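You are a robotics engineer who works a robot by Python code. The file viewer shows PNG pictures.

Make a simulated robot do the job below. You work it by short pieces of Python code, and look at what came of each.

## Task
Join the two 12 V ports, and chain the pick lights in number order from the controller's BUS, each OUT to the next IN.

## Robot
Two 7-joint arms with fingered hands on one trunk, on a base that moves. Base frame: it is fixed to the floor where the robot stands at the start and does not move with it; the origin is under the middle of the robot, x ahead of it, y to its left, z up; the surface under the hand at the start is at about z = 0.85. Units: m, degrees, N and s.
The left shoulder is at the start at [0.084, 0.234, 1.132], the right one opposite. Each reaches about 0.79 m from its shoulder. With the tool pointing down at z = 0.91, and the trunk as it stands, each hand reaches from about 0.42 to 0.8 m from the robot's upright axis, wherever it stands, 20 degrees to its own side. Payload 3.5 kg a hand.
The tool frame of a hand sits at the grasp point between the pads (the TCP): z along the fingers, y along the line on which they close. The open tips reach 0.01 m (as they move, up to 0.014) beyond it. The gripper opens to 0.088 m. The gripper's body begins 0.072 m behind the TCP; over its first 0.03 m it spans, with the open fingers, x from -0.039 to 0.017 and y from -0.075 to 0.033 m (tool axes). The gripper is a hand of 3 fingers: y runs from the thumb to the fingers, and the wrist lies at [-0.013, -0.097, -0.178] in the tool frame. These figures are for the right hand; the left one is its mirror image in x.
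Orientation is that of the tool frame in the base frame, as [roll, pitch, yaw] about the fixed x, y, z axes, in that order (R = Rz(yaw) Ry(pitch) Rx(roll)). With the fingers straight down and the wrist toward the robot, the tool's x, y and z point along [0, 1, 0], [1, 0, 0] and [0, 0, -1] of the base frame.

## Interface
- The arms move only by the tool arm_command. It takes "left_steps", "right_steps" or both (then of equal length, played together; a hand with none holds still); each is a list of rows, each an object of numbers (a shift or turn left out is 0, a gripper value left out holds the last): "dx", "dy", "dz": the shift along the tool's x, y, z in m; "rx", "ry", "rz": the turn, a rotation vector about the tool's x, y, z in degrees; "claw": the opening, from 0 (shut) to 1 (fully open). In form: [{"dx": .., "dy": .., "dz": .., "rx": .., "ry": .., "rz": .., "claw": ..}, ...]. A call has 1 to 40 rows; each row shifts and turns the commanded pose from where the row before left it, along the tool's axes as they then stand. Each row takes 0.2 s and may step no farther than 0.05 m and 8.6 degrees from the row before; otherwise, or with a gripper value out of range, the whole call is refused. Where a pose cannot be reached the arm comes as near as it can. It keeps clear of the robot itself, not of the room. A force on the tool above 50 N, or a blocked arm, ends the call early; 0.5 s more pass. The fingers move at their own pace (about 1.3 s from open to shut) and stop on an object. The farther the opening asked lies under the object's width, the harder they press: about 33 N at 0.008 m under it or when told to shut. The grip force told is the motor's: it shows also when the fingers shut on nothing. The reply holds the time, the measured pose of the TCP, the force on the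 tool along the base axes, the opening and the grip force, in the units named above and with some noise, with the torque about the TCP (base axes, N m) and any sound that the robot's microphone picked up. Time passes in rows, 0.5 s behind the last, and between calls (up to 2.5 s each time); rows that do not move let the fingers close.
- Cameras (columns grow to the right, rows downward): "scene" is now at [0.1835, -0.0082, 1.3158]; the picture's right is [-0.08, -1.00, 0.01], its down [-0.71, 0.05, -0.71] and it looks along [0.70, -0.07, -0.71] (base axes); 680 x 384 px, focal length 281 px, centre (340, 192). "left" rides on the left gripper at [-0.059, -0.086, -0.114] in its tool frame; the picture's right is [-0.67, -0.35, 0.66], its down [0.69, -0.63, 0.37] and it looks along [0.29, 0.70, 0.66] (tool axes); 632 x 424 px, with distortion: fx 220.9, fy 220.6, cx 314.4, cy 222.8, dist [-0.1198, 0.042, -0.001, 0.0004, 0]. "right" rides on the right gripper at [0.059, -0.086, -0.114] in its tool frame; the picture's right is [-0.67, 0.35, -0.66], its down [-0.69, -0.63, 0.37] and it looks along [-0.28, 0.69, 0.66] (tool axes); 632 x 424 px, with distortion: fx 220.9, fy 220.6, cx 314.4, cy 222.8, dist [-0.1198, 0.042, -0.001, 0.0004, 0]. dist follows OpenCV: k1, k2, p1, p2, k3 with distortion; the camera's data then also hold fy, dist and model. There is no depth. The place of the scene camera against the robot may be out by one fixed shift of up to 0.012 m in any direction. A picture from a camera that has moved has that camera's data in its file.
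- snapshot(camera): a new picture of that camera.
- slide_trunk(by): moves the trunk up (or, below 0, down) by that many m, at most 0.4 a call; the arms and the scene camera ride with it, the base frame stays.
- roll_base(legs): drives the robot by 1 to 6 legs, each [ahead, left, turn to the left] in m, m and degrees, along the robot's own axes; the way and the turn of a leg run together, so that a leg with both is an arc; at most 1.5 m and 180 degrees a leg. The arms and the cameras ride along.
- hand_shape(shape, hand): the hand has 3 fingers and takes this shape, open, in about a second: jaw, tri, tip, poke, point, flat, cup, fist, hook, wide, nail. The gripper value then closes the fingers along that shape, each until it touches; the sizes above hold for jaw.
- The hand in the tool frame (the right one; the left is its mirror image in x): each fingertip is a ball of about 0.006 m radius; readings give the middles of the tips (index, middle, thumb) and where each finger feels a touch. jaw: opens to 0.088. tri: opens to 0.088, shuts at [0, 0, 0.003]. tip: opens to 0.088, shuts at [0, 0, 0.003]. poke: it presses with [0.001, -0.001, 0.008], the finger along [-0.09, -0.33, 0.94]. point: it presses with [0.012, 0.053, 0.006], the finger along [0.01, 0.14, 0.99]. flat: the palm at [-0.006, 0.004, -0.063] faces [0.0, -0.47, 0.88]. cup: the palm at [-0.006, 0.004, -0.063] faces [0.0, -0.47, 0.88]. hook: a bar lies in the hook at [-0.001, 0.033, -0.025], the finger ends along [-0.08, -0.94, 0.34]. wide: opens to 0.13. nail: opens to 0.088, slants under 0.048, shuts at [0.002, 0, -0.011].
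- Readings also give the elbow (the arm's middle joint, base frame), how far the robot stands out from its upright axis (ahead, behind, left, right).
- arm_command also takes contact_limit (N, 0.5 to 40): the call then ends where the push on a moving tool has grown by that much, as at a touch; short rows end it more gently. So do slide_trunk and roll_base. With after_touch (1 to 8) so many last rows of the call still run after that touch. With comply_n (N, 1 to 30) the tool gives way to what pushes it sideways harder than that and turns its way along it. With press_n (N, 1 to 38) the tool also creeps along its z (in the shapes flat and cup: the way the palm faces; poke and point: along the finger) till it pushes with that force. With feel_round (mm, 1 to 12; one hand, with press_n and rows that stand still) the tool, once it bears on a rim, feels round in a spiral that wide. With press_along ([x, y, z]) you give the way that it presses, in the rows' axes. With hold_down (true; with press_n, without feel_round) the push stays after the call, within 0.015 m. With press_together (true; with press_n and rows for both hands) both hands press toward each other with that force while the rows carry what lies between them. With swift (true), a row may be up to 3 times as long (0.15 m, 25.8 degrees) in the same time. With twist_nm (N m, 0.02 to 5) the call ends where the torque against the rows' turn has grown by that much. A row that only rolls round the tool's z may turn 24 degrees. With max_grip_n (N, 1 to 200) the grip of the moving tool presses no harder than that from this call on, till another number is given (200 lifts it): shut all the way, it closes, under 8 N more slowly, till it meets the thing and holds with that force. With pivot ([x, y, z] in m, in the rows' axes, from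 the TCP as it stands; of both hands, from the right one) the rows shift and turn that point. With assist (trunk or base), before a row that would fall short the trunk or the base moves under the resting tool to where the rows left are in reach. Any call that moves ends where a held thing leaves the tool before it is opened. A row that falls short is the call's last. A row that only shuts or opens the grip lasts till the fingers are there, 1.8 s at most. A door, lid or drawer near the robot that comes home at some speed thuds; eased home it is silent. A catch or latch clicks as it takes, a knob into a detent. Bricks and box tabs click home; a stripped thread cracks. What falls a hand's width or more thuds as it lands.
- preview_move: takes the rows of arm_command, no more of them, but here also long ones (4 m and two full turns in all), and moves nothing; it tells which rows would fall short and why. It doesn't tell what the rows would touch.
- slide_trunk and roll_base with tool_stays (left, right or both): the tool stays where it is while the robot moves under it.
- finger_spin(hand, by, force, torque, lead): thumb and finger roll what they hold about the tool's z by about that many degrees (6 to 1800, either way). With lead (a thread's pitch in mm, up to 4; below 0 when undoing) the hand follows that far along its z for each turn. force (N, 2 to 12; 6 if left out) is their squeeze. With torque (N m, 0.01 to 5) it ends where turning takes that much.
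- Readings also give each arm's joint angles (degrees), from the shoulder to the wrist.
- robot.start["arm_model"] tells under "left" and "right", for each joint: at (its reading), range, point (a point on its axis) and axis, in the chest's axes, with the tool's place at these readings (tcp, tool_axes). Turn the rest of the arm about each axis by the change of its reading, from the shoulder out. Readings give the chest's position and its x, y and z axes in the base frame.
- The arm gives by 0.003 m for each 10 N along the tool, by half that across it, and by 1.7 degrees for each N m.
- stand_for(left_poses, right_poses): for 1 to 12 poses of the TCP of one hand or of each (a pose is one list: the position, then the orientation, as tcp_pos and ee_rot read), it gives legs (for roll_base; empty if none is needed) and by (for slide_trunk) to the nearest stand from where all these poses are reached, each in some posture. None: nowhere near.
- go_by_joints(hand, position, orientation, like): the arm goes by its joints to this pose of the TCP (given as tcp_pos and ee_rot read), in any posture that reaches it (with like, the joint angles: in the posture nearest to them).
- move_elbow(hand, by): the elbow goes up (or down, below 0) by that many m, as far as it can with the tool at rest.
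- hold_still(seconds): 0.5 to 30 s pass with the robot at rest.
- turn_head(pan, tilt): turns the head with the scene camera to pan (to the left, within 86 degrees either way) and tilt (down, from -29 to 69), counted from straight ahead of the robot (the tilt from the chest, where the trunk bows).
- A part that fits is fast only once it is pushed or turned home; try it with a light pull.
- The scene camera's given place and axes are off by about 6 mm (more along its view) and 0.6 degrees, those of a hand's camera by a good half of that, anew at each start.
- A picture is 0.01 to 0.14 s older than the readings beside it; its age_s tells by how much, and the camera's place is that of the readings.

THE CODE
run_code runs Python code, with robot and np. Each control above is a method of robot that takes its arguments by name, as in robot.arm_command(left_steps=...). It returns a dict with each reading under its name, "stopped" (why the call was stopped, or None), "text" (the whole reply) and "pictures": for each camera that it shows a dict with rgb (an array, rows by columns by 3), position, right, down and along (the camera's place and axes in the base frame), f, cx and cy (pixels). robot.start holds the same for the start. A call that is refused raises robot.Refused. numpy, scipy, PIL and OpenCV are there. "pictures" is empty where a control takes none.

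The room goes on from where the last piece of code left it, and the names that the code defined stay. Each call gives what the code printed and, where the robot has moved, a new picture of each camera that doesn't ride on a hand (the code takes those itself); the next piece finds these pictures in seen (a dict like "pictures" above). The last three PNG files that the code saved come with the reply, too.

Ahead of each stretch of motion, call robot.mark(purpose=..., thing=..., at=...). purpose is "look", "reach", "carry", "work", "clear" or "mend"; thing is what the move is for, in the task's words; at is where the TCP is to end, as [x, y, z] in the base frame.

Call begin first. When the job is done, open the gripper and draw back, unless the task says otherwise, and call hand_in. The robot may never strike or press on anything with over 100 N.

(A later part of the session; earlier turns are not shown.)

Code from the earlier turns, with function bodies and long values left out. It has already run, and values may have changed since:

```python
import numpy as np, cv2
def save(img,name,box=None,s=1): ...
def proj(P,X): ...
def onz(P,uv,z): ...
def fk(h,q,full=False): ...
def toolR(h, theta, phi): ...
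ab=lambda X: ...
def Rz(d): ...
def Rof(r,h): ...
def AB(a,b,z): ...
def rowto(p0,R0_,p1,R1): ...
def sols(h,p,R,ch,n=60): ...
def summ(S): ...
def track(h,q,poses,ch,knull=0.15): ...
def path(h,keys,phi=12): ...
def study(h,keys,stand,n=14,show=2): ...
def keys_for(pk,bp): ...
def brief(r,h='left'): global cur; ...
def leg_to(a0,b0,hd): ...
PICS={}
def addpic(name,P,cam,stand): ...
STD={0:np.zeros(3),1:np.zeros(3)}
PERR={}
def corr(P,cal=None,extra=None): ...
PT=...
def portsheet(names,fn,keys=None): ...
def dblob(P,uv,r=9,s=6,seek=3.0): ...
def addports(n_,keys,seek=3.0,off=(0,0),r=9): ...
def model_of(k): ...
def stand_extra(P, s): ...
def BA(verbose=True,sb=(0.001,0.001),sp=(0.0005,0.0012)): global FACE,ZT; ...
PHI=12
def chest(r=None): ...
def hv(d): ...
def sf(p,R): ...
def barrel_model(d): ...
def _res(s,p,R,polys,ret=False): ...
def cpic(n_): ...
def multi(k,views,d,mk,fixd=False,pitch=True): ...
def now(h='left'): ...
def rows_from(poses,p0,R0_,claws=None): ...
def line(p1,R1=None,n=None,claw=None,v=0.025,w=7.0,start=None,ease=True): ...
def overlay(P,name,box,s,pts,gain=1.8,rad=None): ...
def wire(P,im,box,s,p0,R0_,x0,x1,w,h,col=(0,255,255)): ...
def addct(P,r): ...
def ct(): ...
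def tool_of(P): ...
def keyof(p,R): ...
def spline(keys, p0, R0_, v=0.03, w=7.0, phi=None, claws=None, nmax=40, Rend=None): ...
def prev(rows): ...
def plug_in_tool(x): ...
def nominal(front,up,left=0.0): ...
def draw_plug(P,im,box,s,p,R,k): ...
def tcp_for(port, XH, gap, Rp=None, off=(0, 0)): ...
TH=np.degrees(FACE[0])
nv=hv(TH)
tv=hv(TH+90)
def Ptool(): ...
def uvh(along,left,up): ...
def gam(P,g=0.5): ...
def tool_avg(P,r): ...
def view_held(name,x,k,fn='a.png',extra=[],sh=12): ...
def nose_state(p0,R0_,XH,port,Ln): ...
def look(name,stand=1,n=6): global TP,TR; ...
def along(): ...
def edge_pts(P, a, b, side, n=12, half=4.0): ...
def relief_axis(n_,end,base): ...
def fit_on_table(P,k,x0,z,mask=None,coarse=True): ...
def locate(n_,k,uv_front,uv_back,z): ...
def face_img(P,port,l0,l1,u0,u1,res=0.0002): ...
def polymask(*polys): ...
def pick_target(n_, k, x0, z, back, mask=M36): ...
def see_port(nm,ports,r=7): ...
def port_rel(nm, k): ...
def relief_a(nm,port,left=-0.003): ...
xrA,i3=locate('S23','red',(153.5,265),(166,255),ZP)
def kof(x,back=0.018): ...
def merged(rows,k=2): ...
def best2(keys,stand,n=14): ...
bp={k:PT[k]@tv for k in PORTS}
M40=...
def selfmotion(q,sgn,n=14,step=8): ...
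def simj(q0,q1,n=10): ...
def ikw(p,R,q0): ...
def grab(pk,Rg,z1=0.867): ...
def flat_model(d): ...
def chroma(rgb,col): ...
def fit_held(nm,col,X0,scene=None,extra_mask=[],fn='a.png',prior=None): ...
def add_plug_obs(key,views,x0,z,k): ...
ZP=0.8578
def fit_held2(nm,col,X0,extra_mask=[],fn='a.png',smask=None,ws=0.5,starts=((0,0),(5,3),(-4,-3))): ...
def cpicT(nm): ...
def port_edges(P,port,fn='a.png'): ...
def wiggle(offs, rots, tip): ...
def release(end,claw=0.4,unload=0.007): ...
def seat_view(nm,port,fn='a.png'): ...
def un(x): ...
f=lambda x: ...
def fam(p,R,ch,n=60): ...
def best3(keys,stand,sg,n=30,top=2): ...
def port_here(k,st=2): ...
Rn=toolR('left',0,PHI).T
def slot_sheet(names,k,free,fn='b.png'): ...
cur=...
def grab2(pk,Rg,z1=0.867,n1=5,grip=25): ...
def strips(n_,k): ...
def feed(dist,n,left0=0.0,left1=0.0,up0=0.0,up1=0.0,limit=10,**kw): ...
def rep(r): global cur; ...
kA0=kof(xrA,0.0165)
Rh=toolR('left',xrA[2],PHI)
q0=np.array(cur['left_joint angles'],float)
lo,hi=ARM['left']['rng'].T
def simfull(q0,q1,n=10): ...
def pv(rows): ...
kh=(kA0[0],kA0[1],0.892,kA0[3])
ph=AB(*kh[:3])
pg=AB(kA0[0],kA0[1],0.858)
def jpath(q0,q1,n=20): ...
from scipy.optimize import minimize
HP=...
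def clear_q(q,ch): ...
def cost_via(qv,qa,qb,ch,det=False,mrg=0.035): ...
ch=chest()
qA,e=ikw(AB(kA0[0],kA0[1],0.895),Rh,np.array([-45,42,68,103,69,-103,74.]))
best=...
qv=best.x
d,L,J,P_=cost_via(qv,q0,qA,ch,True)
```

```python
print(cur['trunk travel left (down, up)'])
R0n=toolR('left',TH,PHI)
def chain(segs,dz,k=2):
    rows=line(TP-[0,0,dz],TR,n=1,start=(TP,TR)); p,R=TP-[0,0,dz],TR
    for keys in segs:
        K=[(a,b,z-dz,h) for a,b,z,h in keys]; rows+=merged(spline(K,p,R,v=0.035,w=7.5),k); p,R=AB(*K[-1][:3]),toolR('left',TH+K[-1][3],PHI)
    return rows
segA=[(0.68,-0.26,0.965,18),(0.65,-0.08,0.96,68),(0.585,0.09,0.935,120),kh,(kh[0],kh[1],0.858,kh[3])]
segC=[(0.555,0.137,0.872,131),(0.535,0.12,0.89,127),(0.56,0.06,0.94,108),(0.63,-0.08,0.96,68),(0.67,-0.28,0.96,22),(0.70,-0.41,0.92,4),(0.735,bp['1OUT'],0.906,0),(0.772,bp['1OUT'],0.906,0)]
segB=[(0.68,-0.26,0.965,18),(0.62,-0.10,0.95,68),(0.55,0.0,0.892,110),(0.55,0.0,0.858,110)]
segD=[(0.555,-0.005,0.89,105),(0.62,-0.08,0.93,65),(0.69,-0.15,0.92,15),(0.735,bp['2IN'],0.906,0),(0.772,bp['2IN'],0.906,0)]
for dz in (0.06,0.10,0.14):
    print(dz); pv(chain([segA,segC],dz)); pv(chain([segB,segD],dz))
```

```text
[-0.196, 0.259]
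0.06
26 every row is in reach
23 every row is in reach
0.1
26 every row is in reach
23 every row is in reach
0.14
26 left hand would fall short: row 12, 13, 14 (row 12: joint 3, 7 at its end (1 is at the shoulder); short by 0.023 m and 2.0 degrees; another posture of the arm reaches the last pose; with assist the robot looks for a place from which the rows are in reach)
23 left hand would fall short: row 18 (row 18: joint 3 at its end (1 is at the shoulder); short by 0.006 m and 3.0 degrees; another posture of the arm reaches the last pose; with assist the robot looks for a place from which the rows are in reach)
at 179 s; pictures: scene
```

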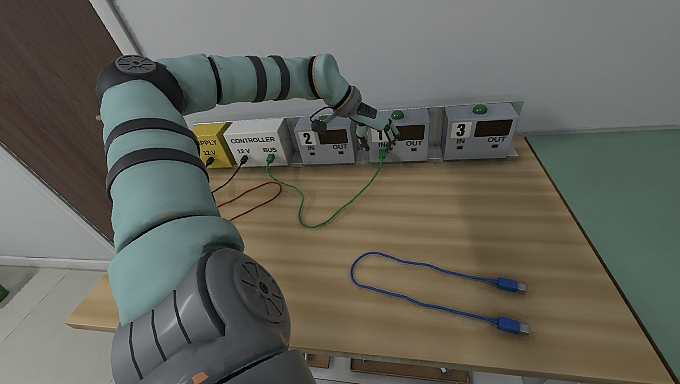

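```python
robot.mark(purpose='reach',thing='far plug of the red cable',at=[float(v) for v in pg])
c0=chest()
r=robot.slide_trunk(by=0.08,tool_stays='left'); brief(r); print(c0[0],chest()[0],chest()[1].round(3),cur['robot x, y, heading'])
look('63',stand=2); save(gam(PICS['S63'],0.7)['rgb'],'b.png',s=2)
rowsA=spline(segA[:-1],TP,TR,v=0.035,w=7.5); pv(rowsA); pv(chain([segA,segC],0.0)[1:])
P=cpic('S63')
for k in ['2IN','2OUT','1OUT','3IN','3OUT']: 
    u0=proj(P,PT[k]); uv=dblob(P,u0,r=9,seek=3.0); print(k,u0.round(2),(uv-u0).round(2))
```

```text
{'stopped': None, 'time_s': 181.1, 'left_tcp_pos': [0.7674, -0.1855, 0.9622], 'left_ee_rot': [-179.9, -12.3, 9.9], 'left_wrist_force': [0.0, -0.2, 0.0], 'left_ft_torque': [0.02, 0.01, 0.01], 'left_opening': 0.0343, 'left_finger_force': 0.0, 'left_joint angles': [31.9, 96.1, -44.6, 85.6, -64.9, 47.1, 101.4], 'left_elbow': [0.4811, 0.0354, 1.2279]}
[ 0.1084 -0.3554  1.1173] [ 0.0857 -0.3396  1.1988] [[ 0.816  0.574  0.074]
 [-0.571  0.819 -0.051]
 [-0.09  -0.001  0.996]] [0.0868, -0.339, -35.1]
tool [ 0.7672 -0.1859  0.9621] [-179.86  -12.32    9.97] panel [ 0.7087 -0.3476  0.9621 -2.5391]
22 every row is in reach
25 every row is in reach
2IN [319.9  185.03] [-0.36  0.12]
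2OUT [346.19 185.9 ] [-0.4   0.03]
1OUT [411.75 188.16] [-0.26  0.22]
3IN [452.1  189.51] [-0.2   0.02]
3OUT [482.51 190.6 ] [-0.25 -0.  ]
at 181 s; pictures: scene, b.png
```

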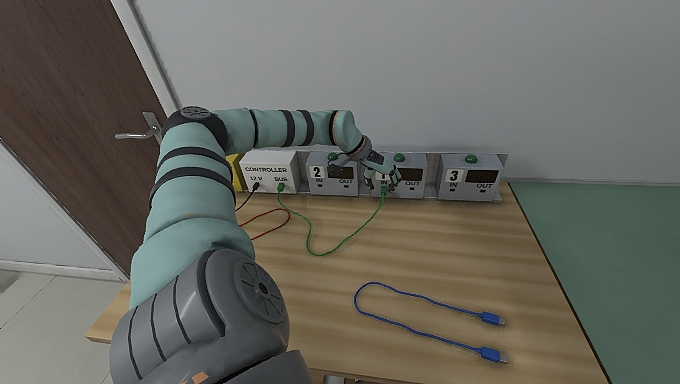

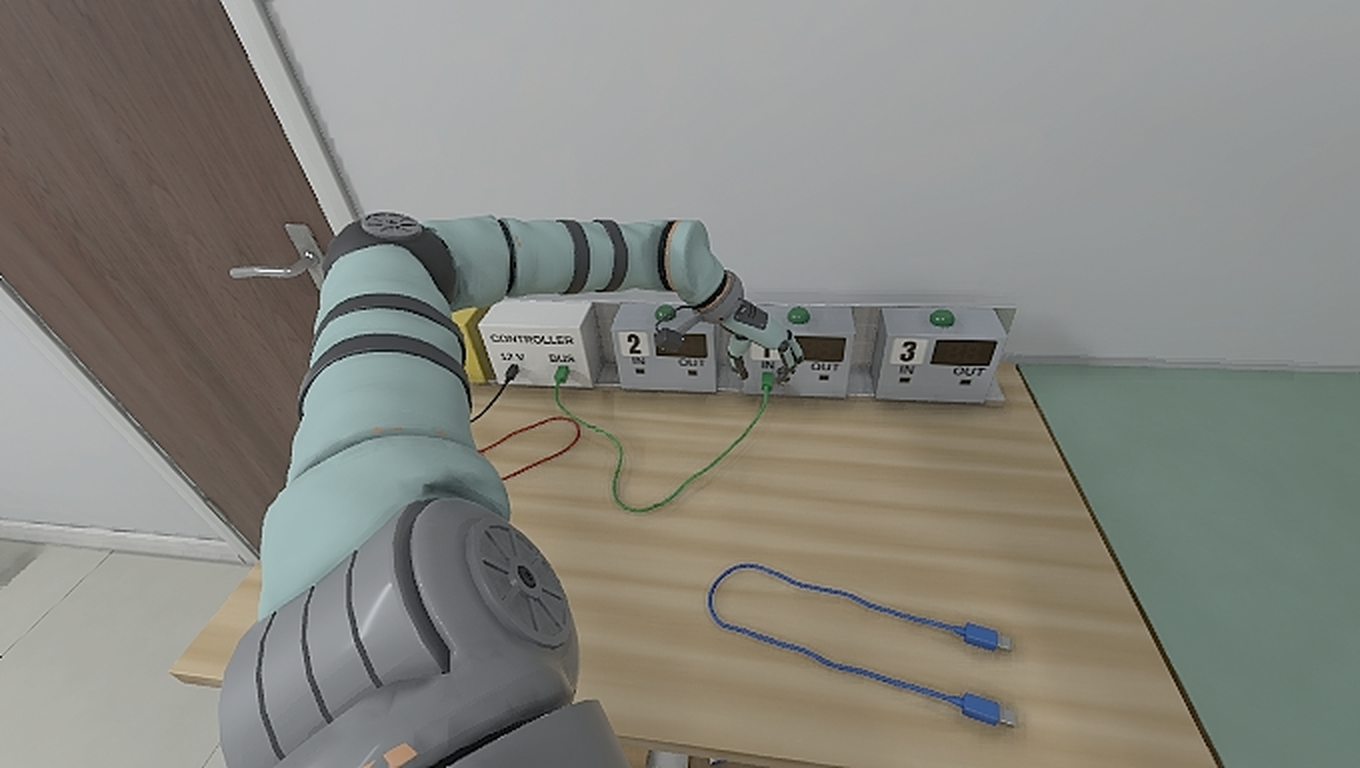

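```python
r=robot.arm_command(left_steps=rowsA); brief(r)
look('64',stand=2); x64,pk=pick_target('64','red',xrA,ZP,0.0165,M40)
save(gam(PICS['L64'],0.7)['rgb'],'b.png',s=2); print(keyof(TP,TR),keyof(pk,toolR('left',x64[2],PHI)))
```

```text
{'stopped': None, 'time_s': 185.8, 'left_tcp_pos': [0.5227, 0.262, 0.8921], 'left_ee_rot': [-179.9, -11.6, 145.0], 'left_wrist_force': [0.0, 0.4, -0.1], 'left_ft_torque': [0.01, -0.03, -0.03], 'left_opening': 0.0343, 'left_finger_force': 0.1, 'left_joint angles': [15.7, 121.0, -101.4, 99.3, 34.1, -21.4, 149.9], 'left_elbow': [0.4072, 0.0574, 1.3286]}
   left joints allow a turn about the tool's z of : [0.0, -100.0]
tool [0.5217 0.2617 0.892 ] [-179.91  -11.59  145.02] panel [  0.566    0.1426   0.892  132.5102]
front [  0.5072   0.2725 143.0594] shift [-1.   1.7] -2.1 res 3.6
[  0.56598475   0.14256573   0.89196188 132.51016257] [  0.56489199   0.14369971   0.8578     130.55286145]
at 186 s; pictures: scene, a.png, b.png
```

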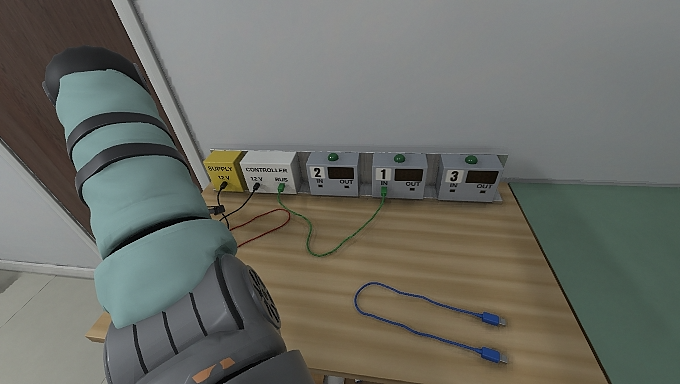

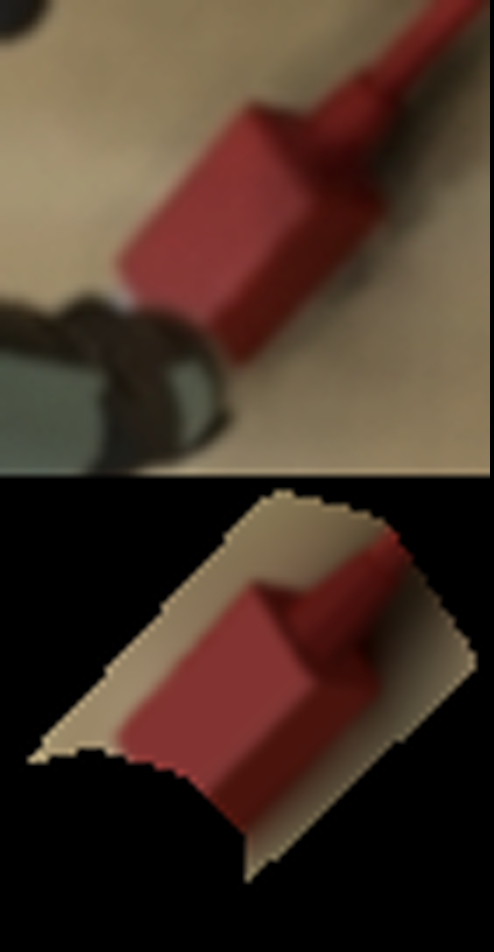

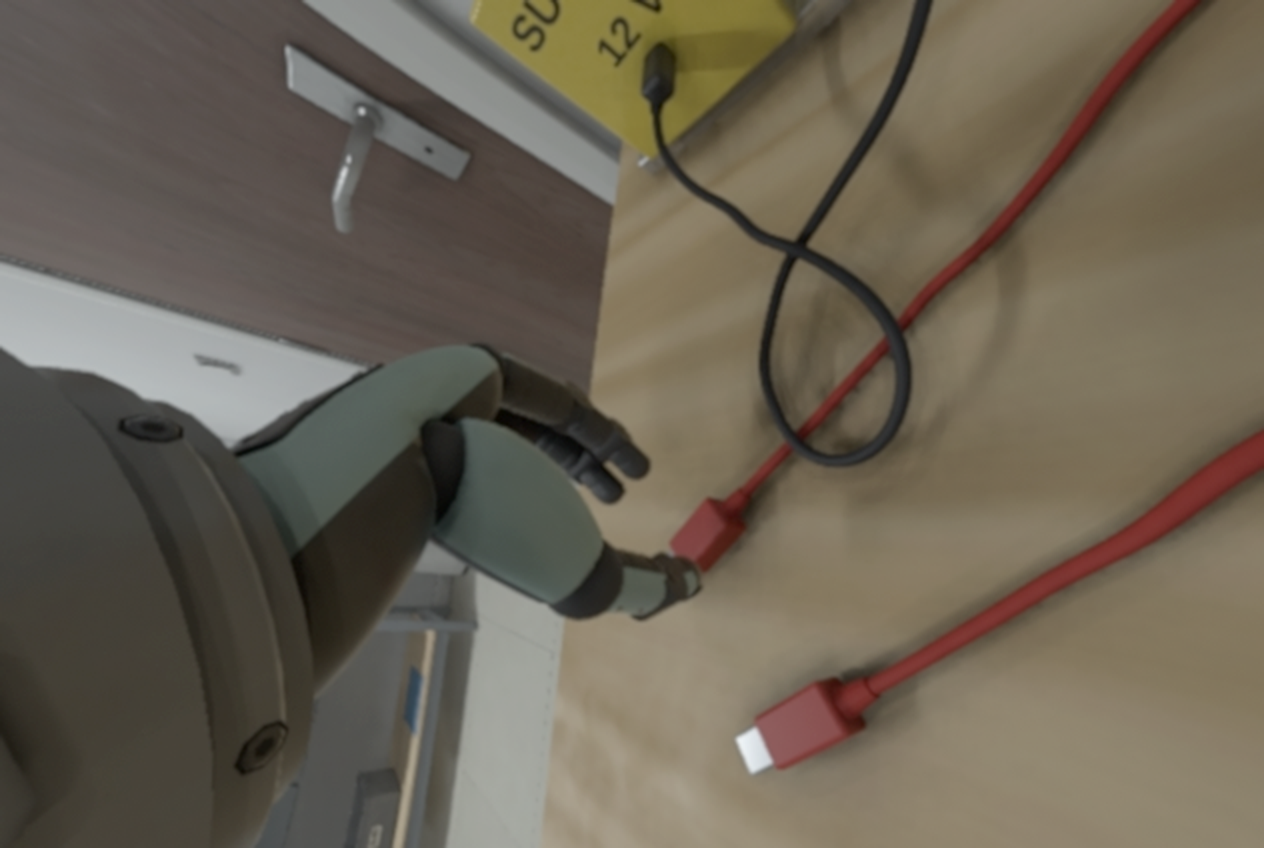

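```python
P=cpicT('64')
for uv,z in (((420,231),0.858),((398,221),0.858),((450,200),0.875),((448,168),0.855),((398,221),0.855),((385,370),0.858),((425,350),0.858)): print(uv,ab(onz(P,uv,z)).round(3))
Rg=toolR('left',x64[2]+2.5,PHI); pk2=pk+0.001*hv(x64[2]+90)
rows=line(np.r_[pk2[:2],0.857],Rg,n=3,start=(TP,TR))
if pv(rows):
    r=grab2(pk2,Rg,n1=4)
    look('65',stand=2); view_held('65',nominal(0.016,-0.002,-0.001),'flat',sh=20)
```

```text
(420, 231) [0.586 0.091 0.858]
(398, 221) [0.595 0.106 0.858]
(450, 200) [0.596 0.066 0.875]
(448, 168) [0.625 0.073 0.855]
(398, 221) [0.596 0.108 0.855]
(385, 370) [0.498 0.113 0.858]
(425, 350) [0.517 0.088 0.858]
3 every row is in reach
{'stopped': None, 'time_s': 190.3, 'left_tcp_pos': [0.5215, 0.2608, 0.8631], 'left_ee_rot': [-180.0, -12.2, 145.5], 'left_wrist_force': [0.5, -0.8, 1.2], 'left_ft_torque': [0.02, -0.02, 0.01], 'left_opening': 0.015, 'left_finger_force': 24.6, 'left_joint angles': [16.2, 115.7, -102.4, 96.6, 32.4, -24.2, 154.3], 'left_elbow': [0.4179, 0.0691, 1.303]}
   left_mean force : [-0.03, 0.09, 0.07]
   left_touch : [[-0.003, 0.01, 0.0018], [0.0105, 0.0094, 0.0018], [-0.0012, -0.0058, 0.0018]]
   right_mean force : [0.17, -0.06, 0.05]
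   left joints allow a turn about the tool's z of : [0.0, -100.0]
   a touch in row 9; it went on from row 10 : 
[[-0.003, 0.0135, 0.0033], [0.0099, 0.0135, 0.0016], [-0.0007, -0.0095, 0.0008]]
tool [0.521  0.2611 0.8622] [179.94 -12.19 145.5 ] panel [  0.5651   0.142    0.8622 132.9912]
at 190 s; pictures: scene, a.png
```

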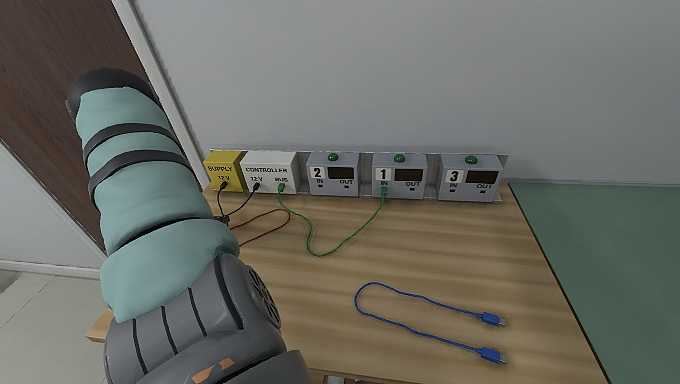

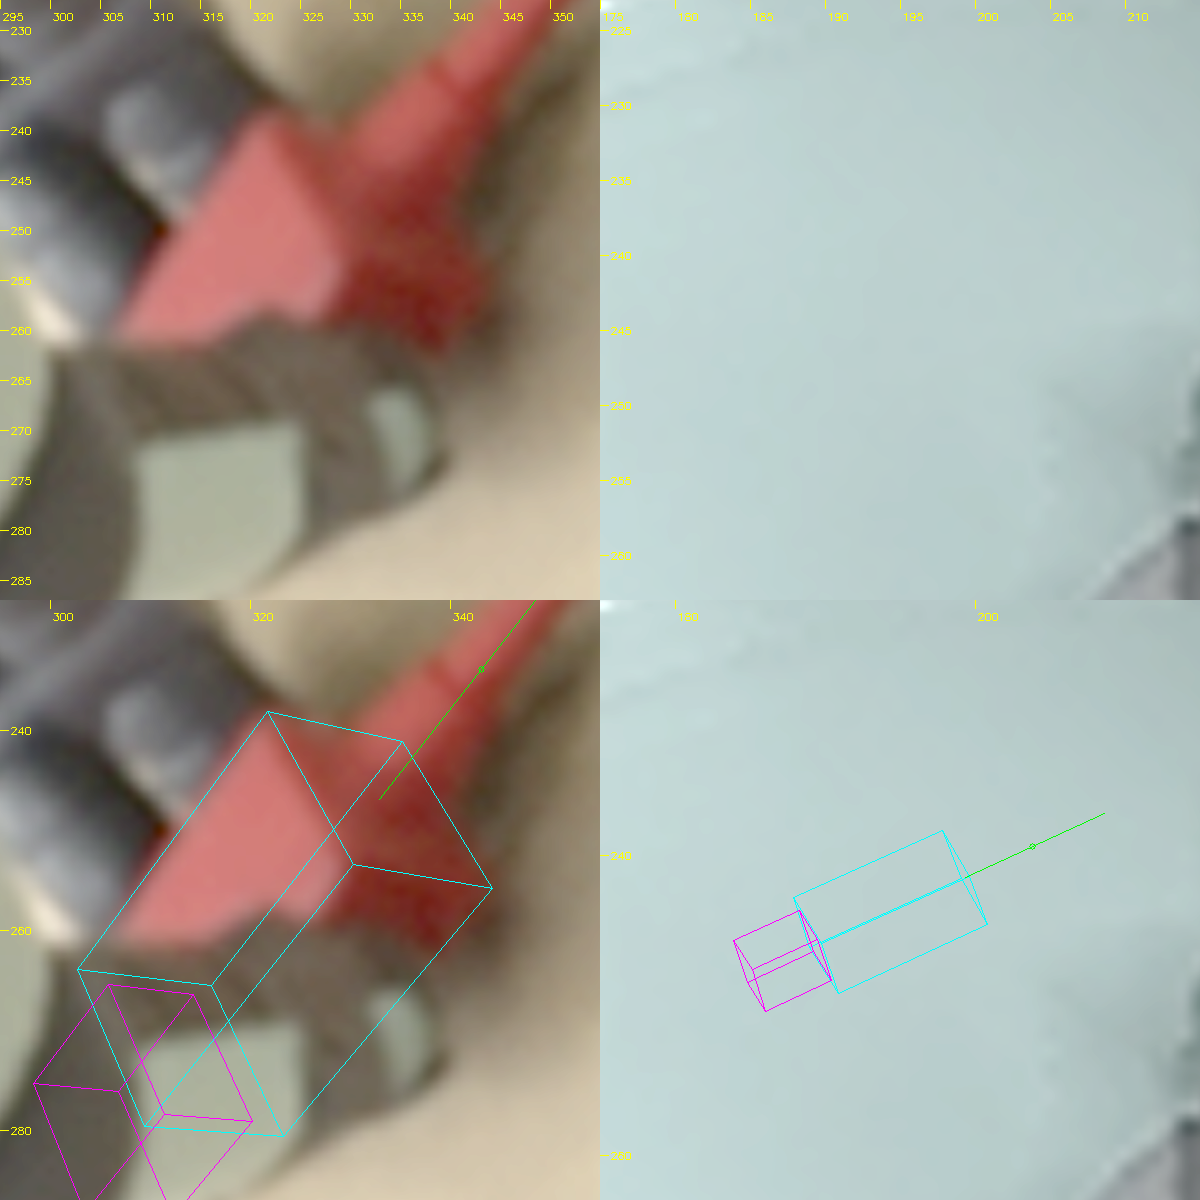

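```python
XH=np.r_[Rn@np.array([0.0163,-0.0022,-0.002]),-2,0,0]
port=port_here('1OUT')-0.0005*tv
p1,R1=tcp_for(port,XH,0.035,Rp=Rz(TH-4)); k1=tuple(keyof(p1,R1)); print(k1)
seg1=[(0.550,0.141,0.877,131),(0.522,0.127,0.895,122),(0.525,0.05,0.94,101),(0.595,-0.09,0.97,63),(0.645,-0.22,0.97,33)]
seg2=[(0.68,-0.36,0.945,8),(0.705,-0.42,0.918,1),k1]
rows1=spline(seg1,TP,TR,v=0.028,w=6.5)
ok=pv(rows1) and pv(chain([seg1,seg2+[(0.772,k1[1],k1[2],k1[3])]],0.0)[1:])
if ok:
    robot.mark(purpose='carry',thing='red cable plug to OUT of pick light 1',at=[float(v) for v in AB(0.769,bp['1OUT'],0.905)])
    r=robot.arm_command(left_steps=rows1); brief(r); print(r['left_fingertips'])
    look('66',stand=2); save(gam(PICS['S66'],0.7)['rgb'],'b.png',s=2); save(gam(PICS['L66'],0.7)['rgb'],'a.png',s=2)
```

```text
(np.float64(0.7311032747423656), np.float64(-0.43089797657577467), np.float64(0.9063206595385601), np.float64(-2.0))
20 every row is in reach
15 every row is in reach
{'stopped': None, 'time_s': 194.7, 'left_tcp_pos': [0.675, -0.0738, 0.9661], 'left_ee_rot': [-180.0, -12.0, 45.5], 'left_wrist_force': [-1.7, 0.3, -0.6], 'left_ft_torque': [0.0, 0.03, 0.02], 'left_opening': 0.0145, 'left_finger_force': 25.1, 'left_joint angles': [20.8, 126.7, -63.7, 115.4, -24.5, 1.3, 119.7], 'left_elbow': [0.4035, 0.0409, 1.357]}
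   left_touch : [[-0.0025, 0.01, 0.0022], [0.0099, 0.0102, 0.0024], [0.0011, -0.0062, 0.0012]]
   left joints allow a turn about the tool's z of : [250.0, -100.0]
[[-0.003, 0.0135, 0.0033], [0.0101, 0.0126, 0.0026], [0.0013, -0.0089, 0.0013]]
tool [ 0.6756 -0.0739  0.9664] [-180.    -12.02   45.53] panel [ 0.6436 -0.2184  0.9664 33.0263]
at 195 s; pictures: scene, b.png, a.png
```

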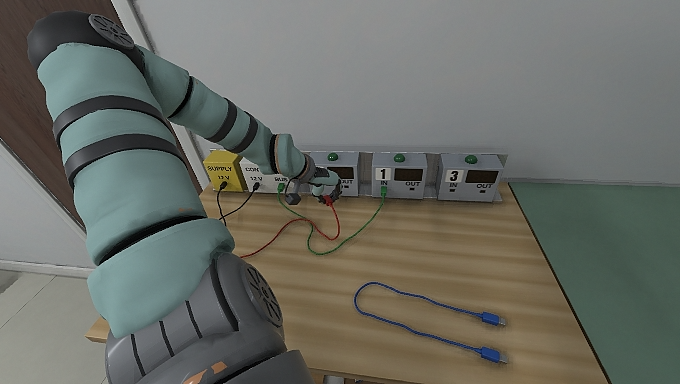

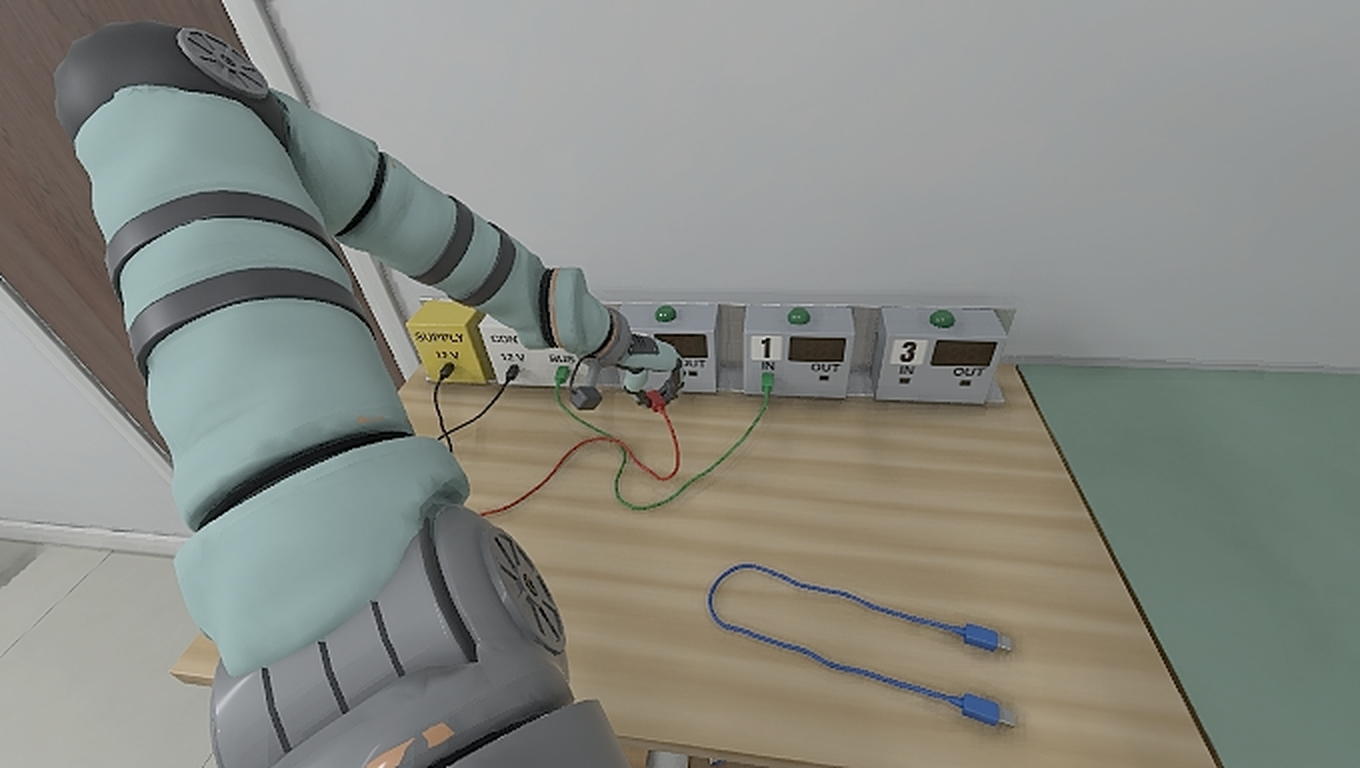

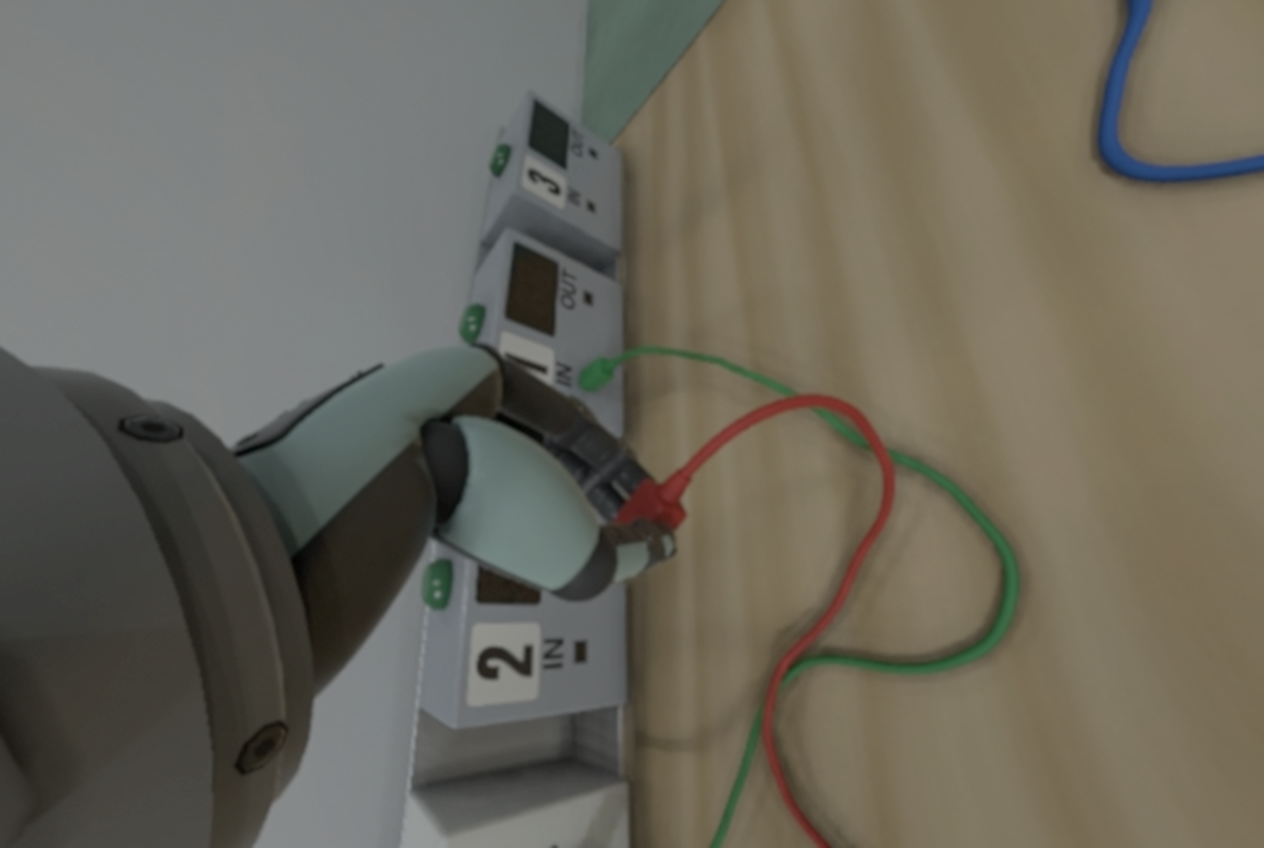

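```python
seg2=[(0.665,-0.36,0.95,8),(0.695,-0.425,0.918,0),(k1[0],k1[1],k1[2]-0.0015,k1[3])]
rows2=spline(seg2,TP,TR,v=0.028,w=6.0,Rend=R1)
if pv(rows2):
    r=robot.arm_command(left_steps=rows2); brief(r); print(r['left_fingertips'])
    look('67',stand=2); free=['2IN','2OUT','3IN','3OUT']
    port_edges(cpicT('67'),port,'d.png')
    P=cpic('S67'); save(gam(P,0.7)['rgb'],'c.png',s=2); view_held('67',XH,'flat',sh=16,extra=[port]); print(nose_state(TP,TR,XH,port,0.0122))
```

```text
13 every row is in reach
{'stopped': None, 'time_s': 198.2, 'left_tcp_pos': [0.8059, -0.2651, 0.9053], 'left_ee_rot': [-180.0, -11.9, 10.4], 'left_wrist_force': [0.1, 0.0, 0.4], 'left_ft_torque': [-0.02, 0.01, 0.01], 'left_opening': 0.0138, 'left_finger_force': 25.6, 'left_joint angles': [36.2, 70.8, -32.5, 70.2, -96.3, 58.8, 107.5], 'left_elbow': [0.5186, -0.0261, 1.1253]}
   left_touch : [[-0.0043, 0.0097, 0.0022], [0.0099, 0.01, 0.002], [0.0006, -0.006, 0.0022]]
   left joints allow a turn about the tool's z of : [50.0, -30.0]
[[-0.0038, 0.0121, 0.0023], [0.0097, 0.0128, 0.002], [0.0008, -0.0107, 0.0007]]
tool [ 0.8071 -0.2648  0.9054] [-179.99  -12.01   10.41] panel [ 0.7306 -0.4333  0.9054 -2.0973]
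left edge 5.5 right edge -3.5 top 3.9 bottom -4.8
tip: depth -23.4 left -3.3 up -0.9 mm; yaw -4.1 pitch 0.0
at 199 s; pictures: scene, d.png, c.png, a.png
```

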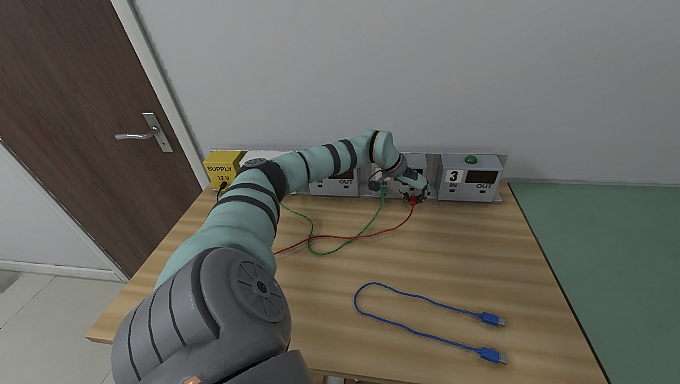

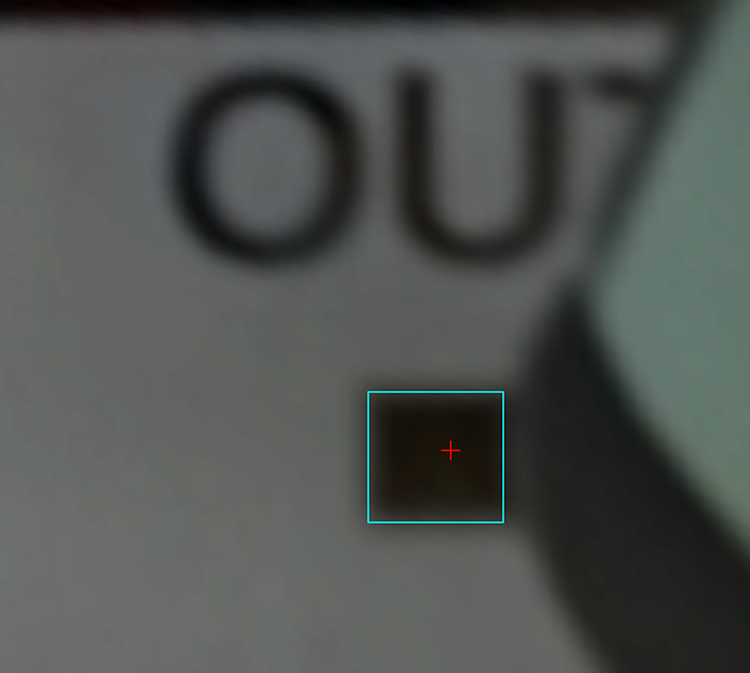

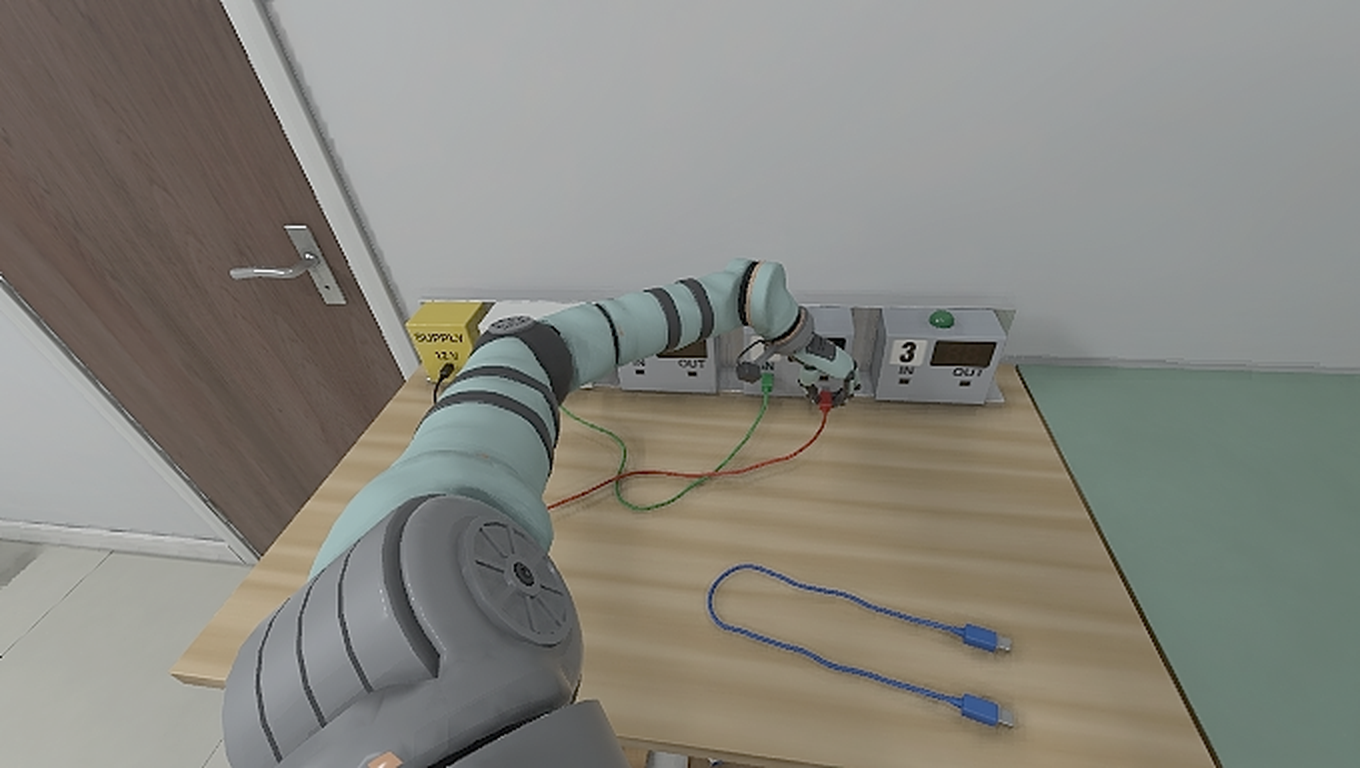

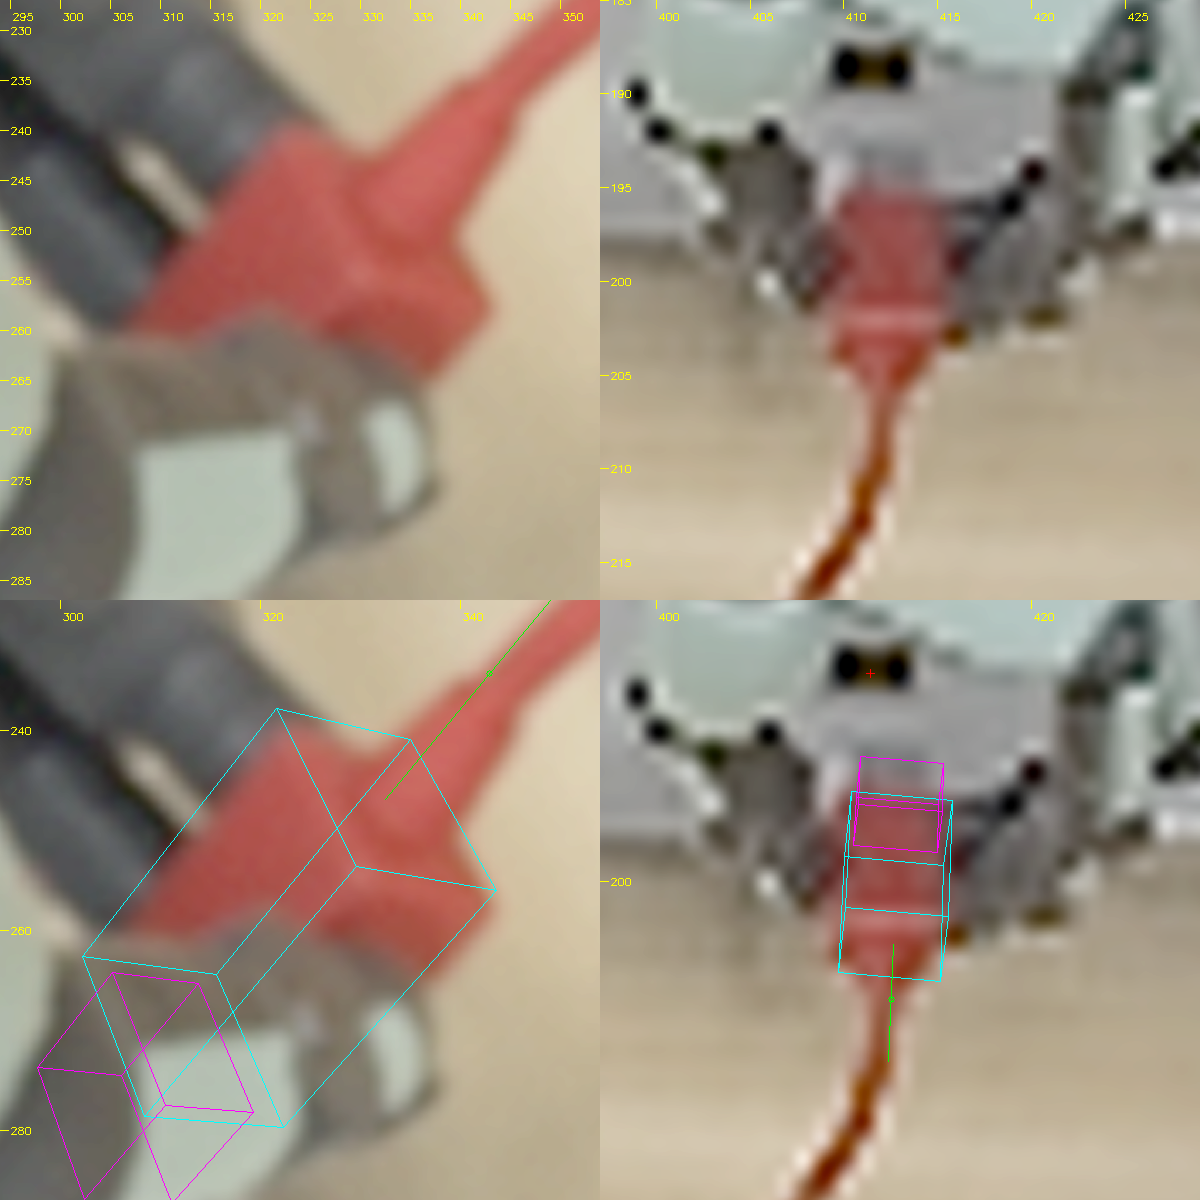

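```python
slot_sheet(['S67'],'1OUT',free); print(STD[2]*1000,PERR['S67']*1000,ab(PICS['S67']['position']))
X67=fit_held2('67','red',XH,starts=((-2,0),(2,3),(-6,-3)),fn='c.png'); print(nose_state(TP,TR,X67,port,0.0122)); print(ab(port),ab(PT['1OUT']))
```

```text
[ 1.3643009  -1.01339625 -0.04484488] [ 0.17768167 -0.22034702 -0.00447422 -0.60165772 -0.38554603 -0.55207702] [ 0.1377 -0.3633  1.4093]
  front [17.3 -1.6 -1.8] tip [28.5 -2.2 -1.5] ypr [-3.1  1.1 -2.5] scene off [ 0.1 -0.7  0.1] 1.471
  front [17.1 -0.8 -0.9] tip [28.4 -1.  -0.3] ypr [-1.2  3.2 -1.3] scene off [ 0.1 -0.6  0.1] 1.493
  front [17.5 -2.3 -2.6] tip [28.7 -3.1 -2.6] ypr [-4.  -0.1 -2.5] scene off [ 0.2 -0.4  0.2] 1.475
tip: depth -22.4 left -2.9 up -0.4 mm; yaw -5.2 pitch 1.1
[ 0.7823 -0.4337  0.9043] [ 0.7834 -0.4345  0.9043]
at 199 s; pictures: b.png, c.png
```

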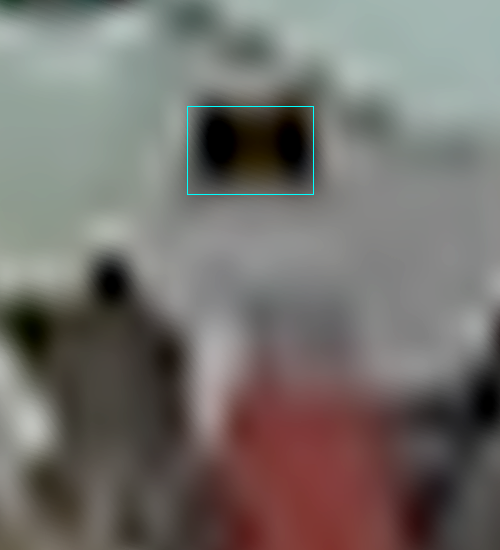

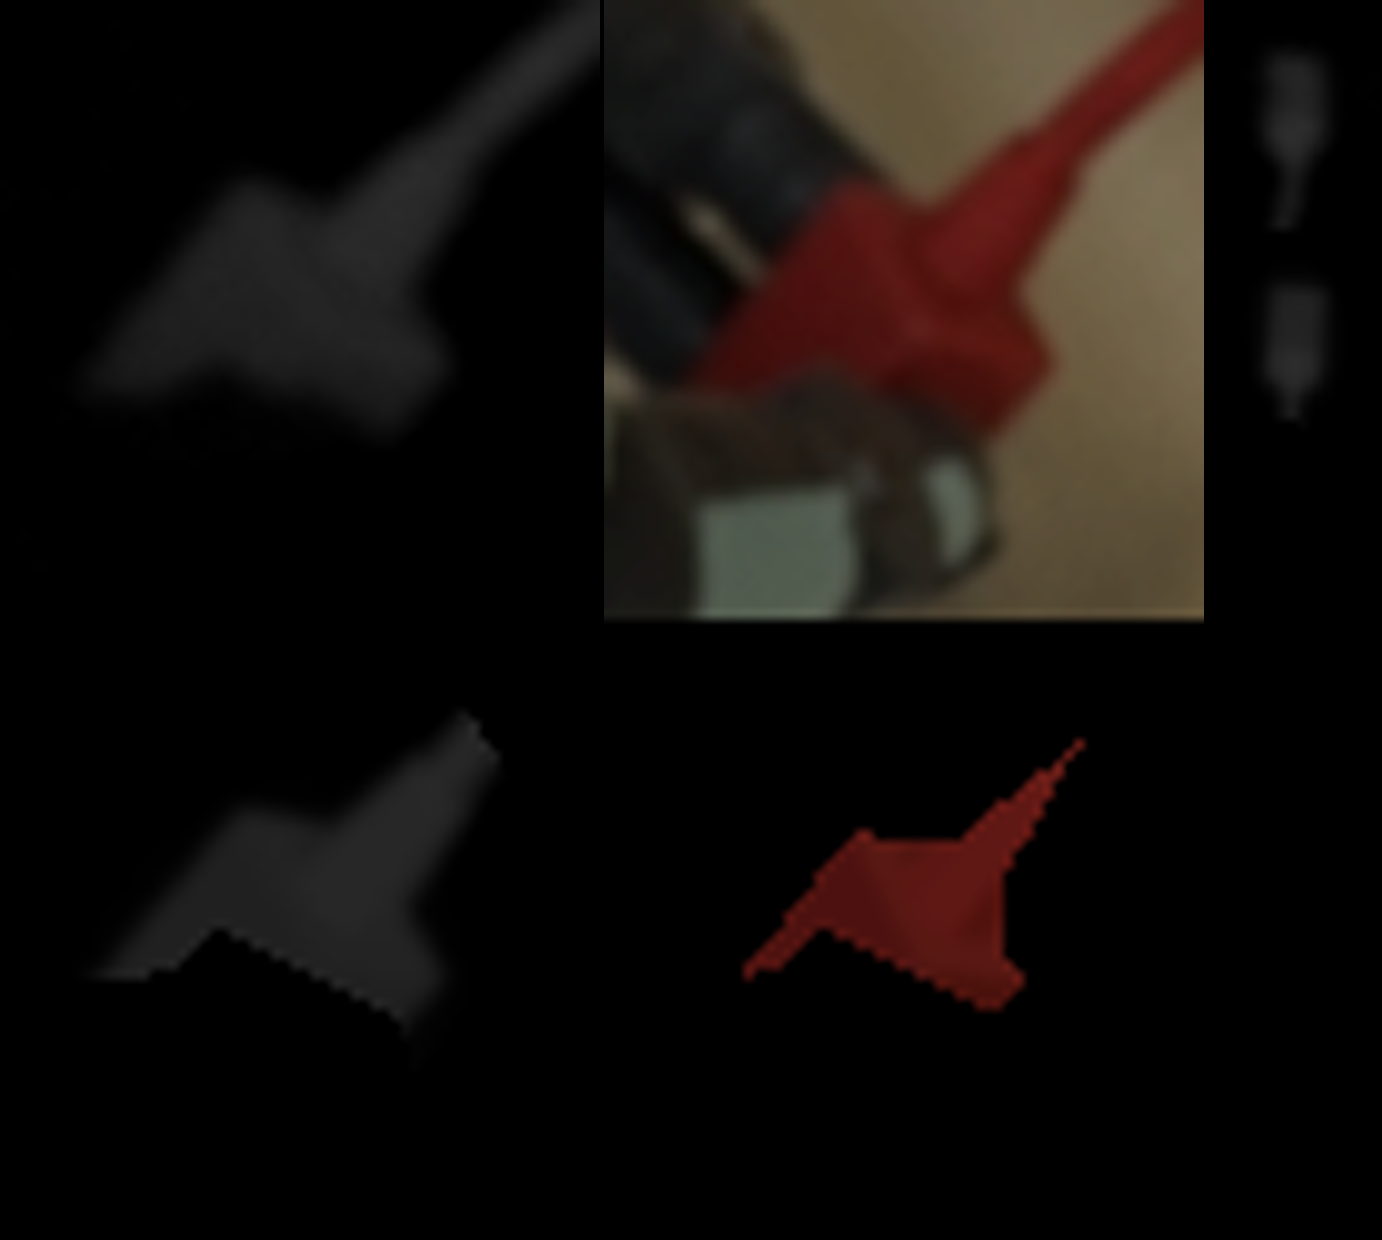

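```python
XH=X67.copy(); port=port_here('1OUT')-0.0013*tv+[0,0,-0.0003]
p1=TP+0.0205*nv+0.0016*tv+[0,0,0.0]
r=robot.arm_command(left_steps=line(p1,TR,n=3,start=(TP,TR))); rep(r)
look('68',stand=2,n=10); slot_sheet(['S67','S68'],'1OUT',free); print(nose_state(TP,TR,XH,port,0.0122)); strips('S67','1OUT'); strips('S68','1OUT')
```

```text
202.7 stopped: None | tcp [ 0.7506 -0.4318  0.9062 -2.1065] | F n,t,z 0.3 -0.4 -1.6 | open 0.0141 25.5 
  tips [[-0.0038, 0.0121, 0.0023], [0.0097, 0.0128, 0.002], [-0.0003, -0.0113, 0.0012]] 
  touch [[-0.0041, 0.0111, 0.0022], [0.0102, 0.0094, 0.0024], [-0.0005, -0.0058, 0.0018]] []
tool [ 0.8269 -0.2586  0.9064] [-179.96  -12.06   10.42] panel [ 0.7513 -0.4315  0.9064 -2.0903]
tip: depth -1.7 left -0.3 up 0.9 mm; yaw -5.2 pitch 1.1
[[ 83  79  75  70  67  65  66  67  62  54  46  40  37  42  57  75  90  94  92  92  96  98 100  98]
 [ 78  76  73  71  70  70  71  72  67  60  51  45  43  46  57  69  80  80  77  79  88  98 105 104]
 [ 78  75  73  71  71  71  72  73  70  67  64  60  60  60  62  65  67  62  59  65  79  95 107 108]
 [ 78  76  74  72  71  70  69  69  68  69  70  71  70  69  64  58  52  47  43  51  68  86 101 103]
 [ 78  76  74  72  72  70  65  61  56  59  64  65  67  63  55  45  35  32  34  43  59  74  87  87]
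 [ 77  74  73  72  75  73  63  50  40  39  46  48  49  48  40  30  21  23  31  43  55  62  68  67]
 [ 75  73  71  72  77  76  61  40  21  16  23  28  28  28  22  15  10  16  32  47  55  54  52  50]
 [ 74  72  71  72  78  77  57  31   6   0   3   9   9  10   8   2   0   9  31  49  57  52  45  41]
 [ 73  72  72  72  77  74  52  25   0   0   0   0   1   1   1   0   0   3  26  49  61  57  50  45]
 [ 73  74  76  74  74  67  46  20   0   0   0   0   0   0   0   0   0   0  23  49  64  65  59  57]
 [ 73  76  79  77  72  60  40  16   0   0   0   0   1   1   1   0   0   1  23  49  66  71  69  66]
 [ 73  77  82  79  70  55  36  17   5   0   1   4   6   6   6   2   0   6  24  48  65  72  72  71]
 [ 73  77  82  78  68  53  35  21  13   8   9  14  15  16  15  10   7  12  27  46  62  69  70  71]
 [ 73  75  79  76  65  52  37  27  22  20  21  24  26  26  26  22  19  20  31  46  58  65  67  68]
 [ 72  74  77  73  64  52  42  35  34  33  35  37  39  39  37  36  31  32  38  48  57  62  64  67]
 [ 73  74  74  71  63  55  49  45  47  48  49  51  51  52  51  48  46  45  48  53  58  61  64  66]
 [ 77  75  73  70  64  59  56  56  57  60  60  59  60  60  60  59  57  55  56  59  61  63  65  66]
 [ 83  78  74  69  65  64  64  64  67  67  67  65  64  65  66  66  64  64  63  64  65  66  66  66]
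 [ 87  80  75  69  67  68  71  72  73  73  71  70  69  70  71  71  71  70  70  69  69  68  67  66]
 [ 84  80  75  71  70  72  75  76  76  75  75  74  74  74  75  75  75  74  73  72  71  69  66  65]]
[[53 53 55 56 57 56 55 53 52 54 56 56 56 55 57 58 57 55 51 48 45 44 42 41]
 [64 65 64 61 58 55 52 51 52 55 59 61 62 62 63 64 62 58 54 49 46 44 42 41]
 [64 65 63 60 57 55 53 53 55 57 59 61 62 62 62 62 60 56 53 48 46 44 42 41]
 [61 60 59 57 55 54 53 54 54 55 56 56 57 56 55 55 52 50 48 46 45 44 42 42]
 [59 58 57 55 53 51 49 48 48 46 47 46 46 45 43 42 39 39 39 41 43 44 44 44]
 [62 61 58 55 51 47 42 37 34 31 33 33 30 29 26 24 23 26 30 35 41 45 47 46]
 [67 66 62 56 51 44 35 25 19 17 18 19 16 13 11  7  8 13 20 29 38 44 48 48]
 [69 69 65 58 51 42 28 18  9  6  8 10  7  3  0  0  0  4 13 24 35 43 47 48]
 [63 66 66 60 52 41 27 16  7  4  7  9  7  5  2  0  0  2 12 24 35 42 45 45]
 [48 59 63 63 54 42 28 20 13 12 14 16 17 16 14  8  5  7 15 27 36 40 42 42]
 [31 46 59 64 57 43 32 27 24 22 25 27 29 29 27 22 15 15 21 30 37 39 40 39]
 [16 34 53 65 59 45 34 31 32 32 32 34 35 37 36 31 24 21 25 31 36 38 38 38]
 [ 7 25 48 63 59 46 35 34 35 35 35 36 36 38 38 34 28 25 27 31 35 37 39 40]
 [ 5 22 44 60 59 45 36 34 36 36 35 34 34 35 35 33 29 27 28 30 33 36 39 41]
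 [ 8 23 44 57 57 46 36 34 35 35 34 32 32 32 33 31 30 30 29 30 32 34 37 39]
 [11 23 43 55 56 45 36 33 34 34 33 31 30 31 31 31 31 31 31 30 31 32 34 34]
 [10 22 42 56 57 45 33 30 32 33 32 31 30 30 30 31 31 31 31 31 31 31 31 29]
 [10 22 42 58 59 45 31 26 29 32 32 31 30 31 30 31 30 30 31 31 32 30 28 24]
 [ 9 21 41 59 60 46 29 23 26 30 31 31 30 31 31 31 31 30 30 31 31 28 25 21]
 [ 9 19 37 54 57 44 29 23 25 28 30 31 31 31 31 31 31 32 31 30 28 25 24 22]]
at 204 s; pictures: scene, b.png
```

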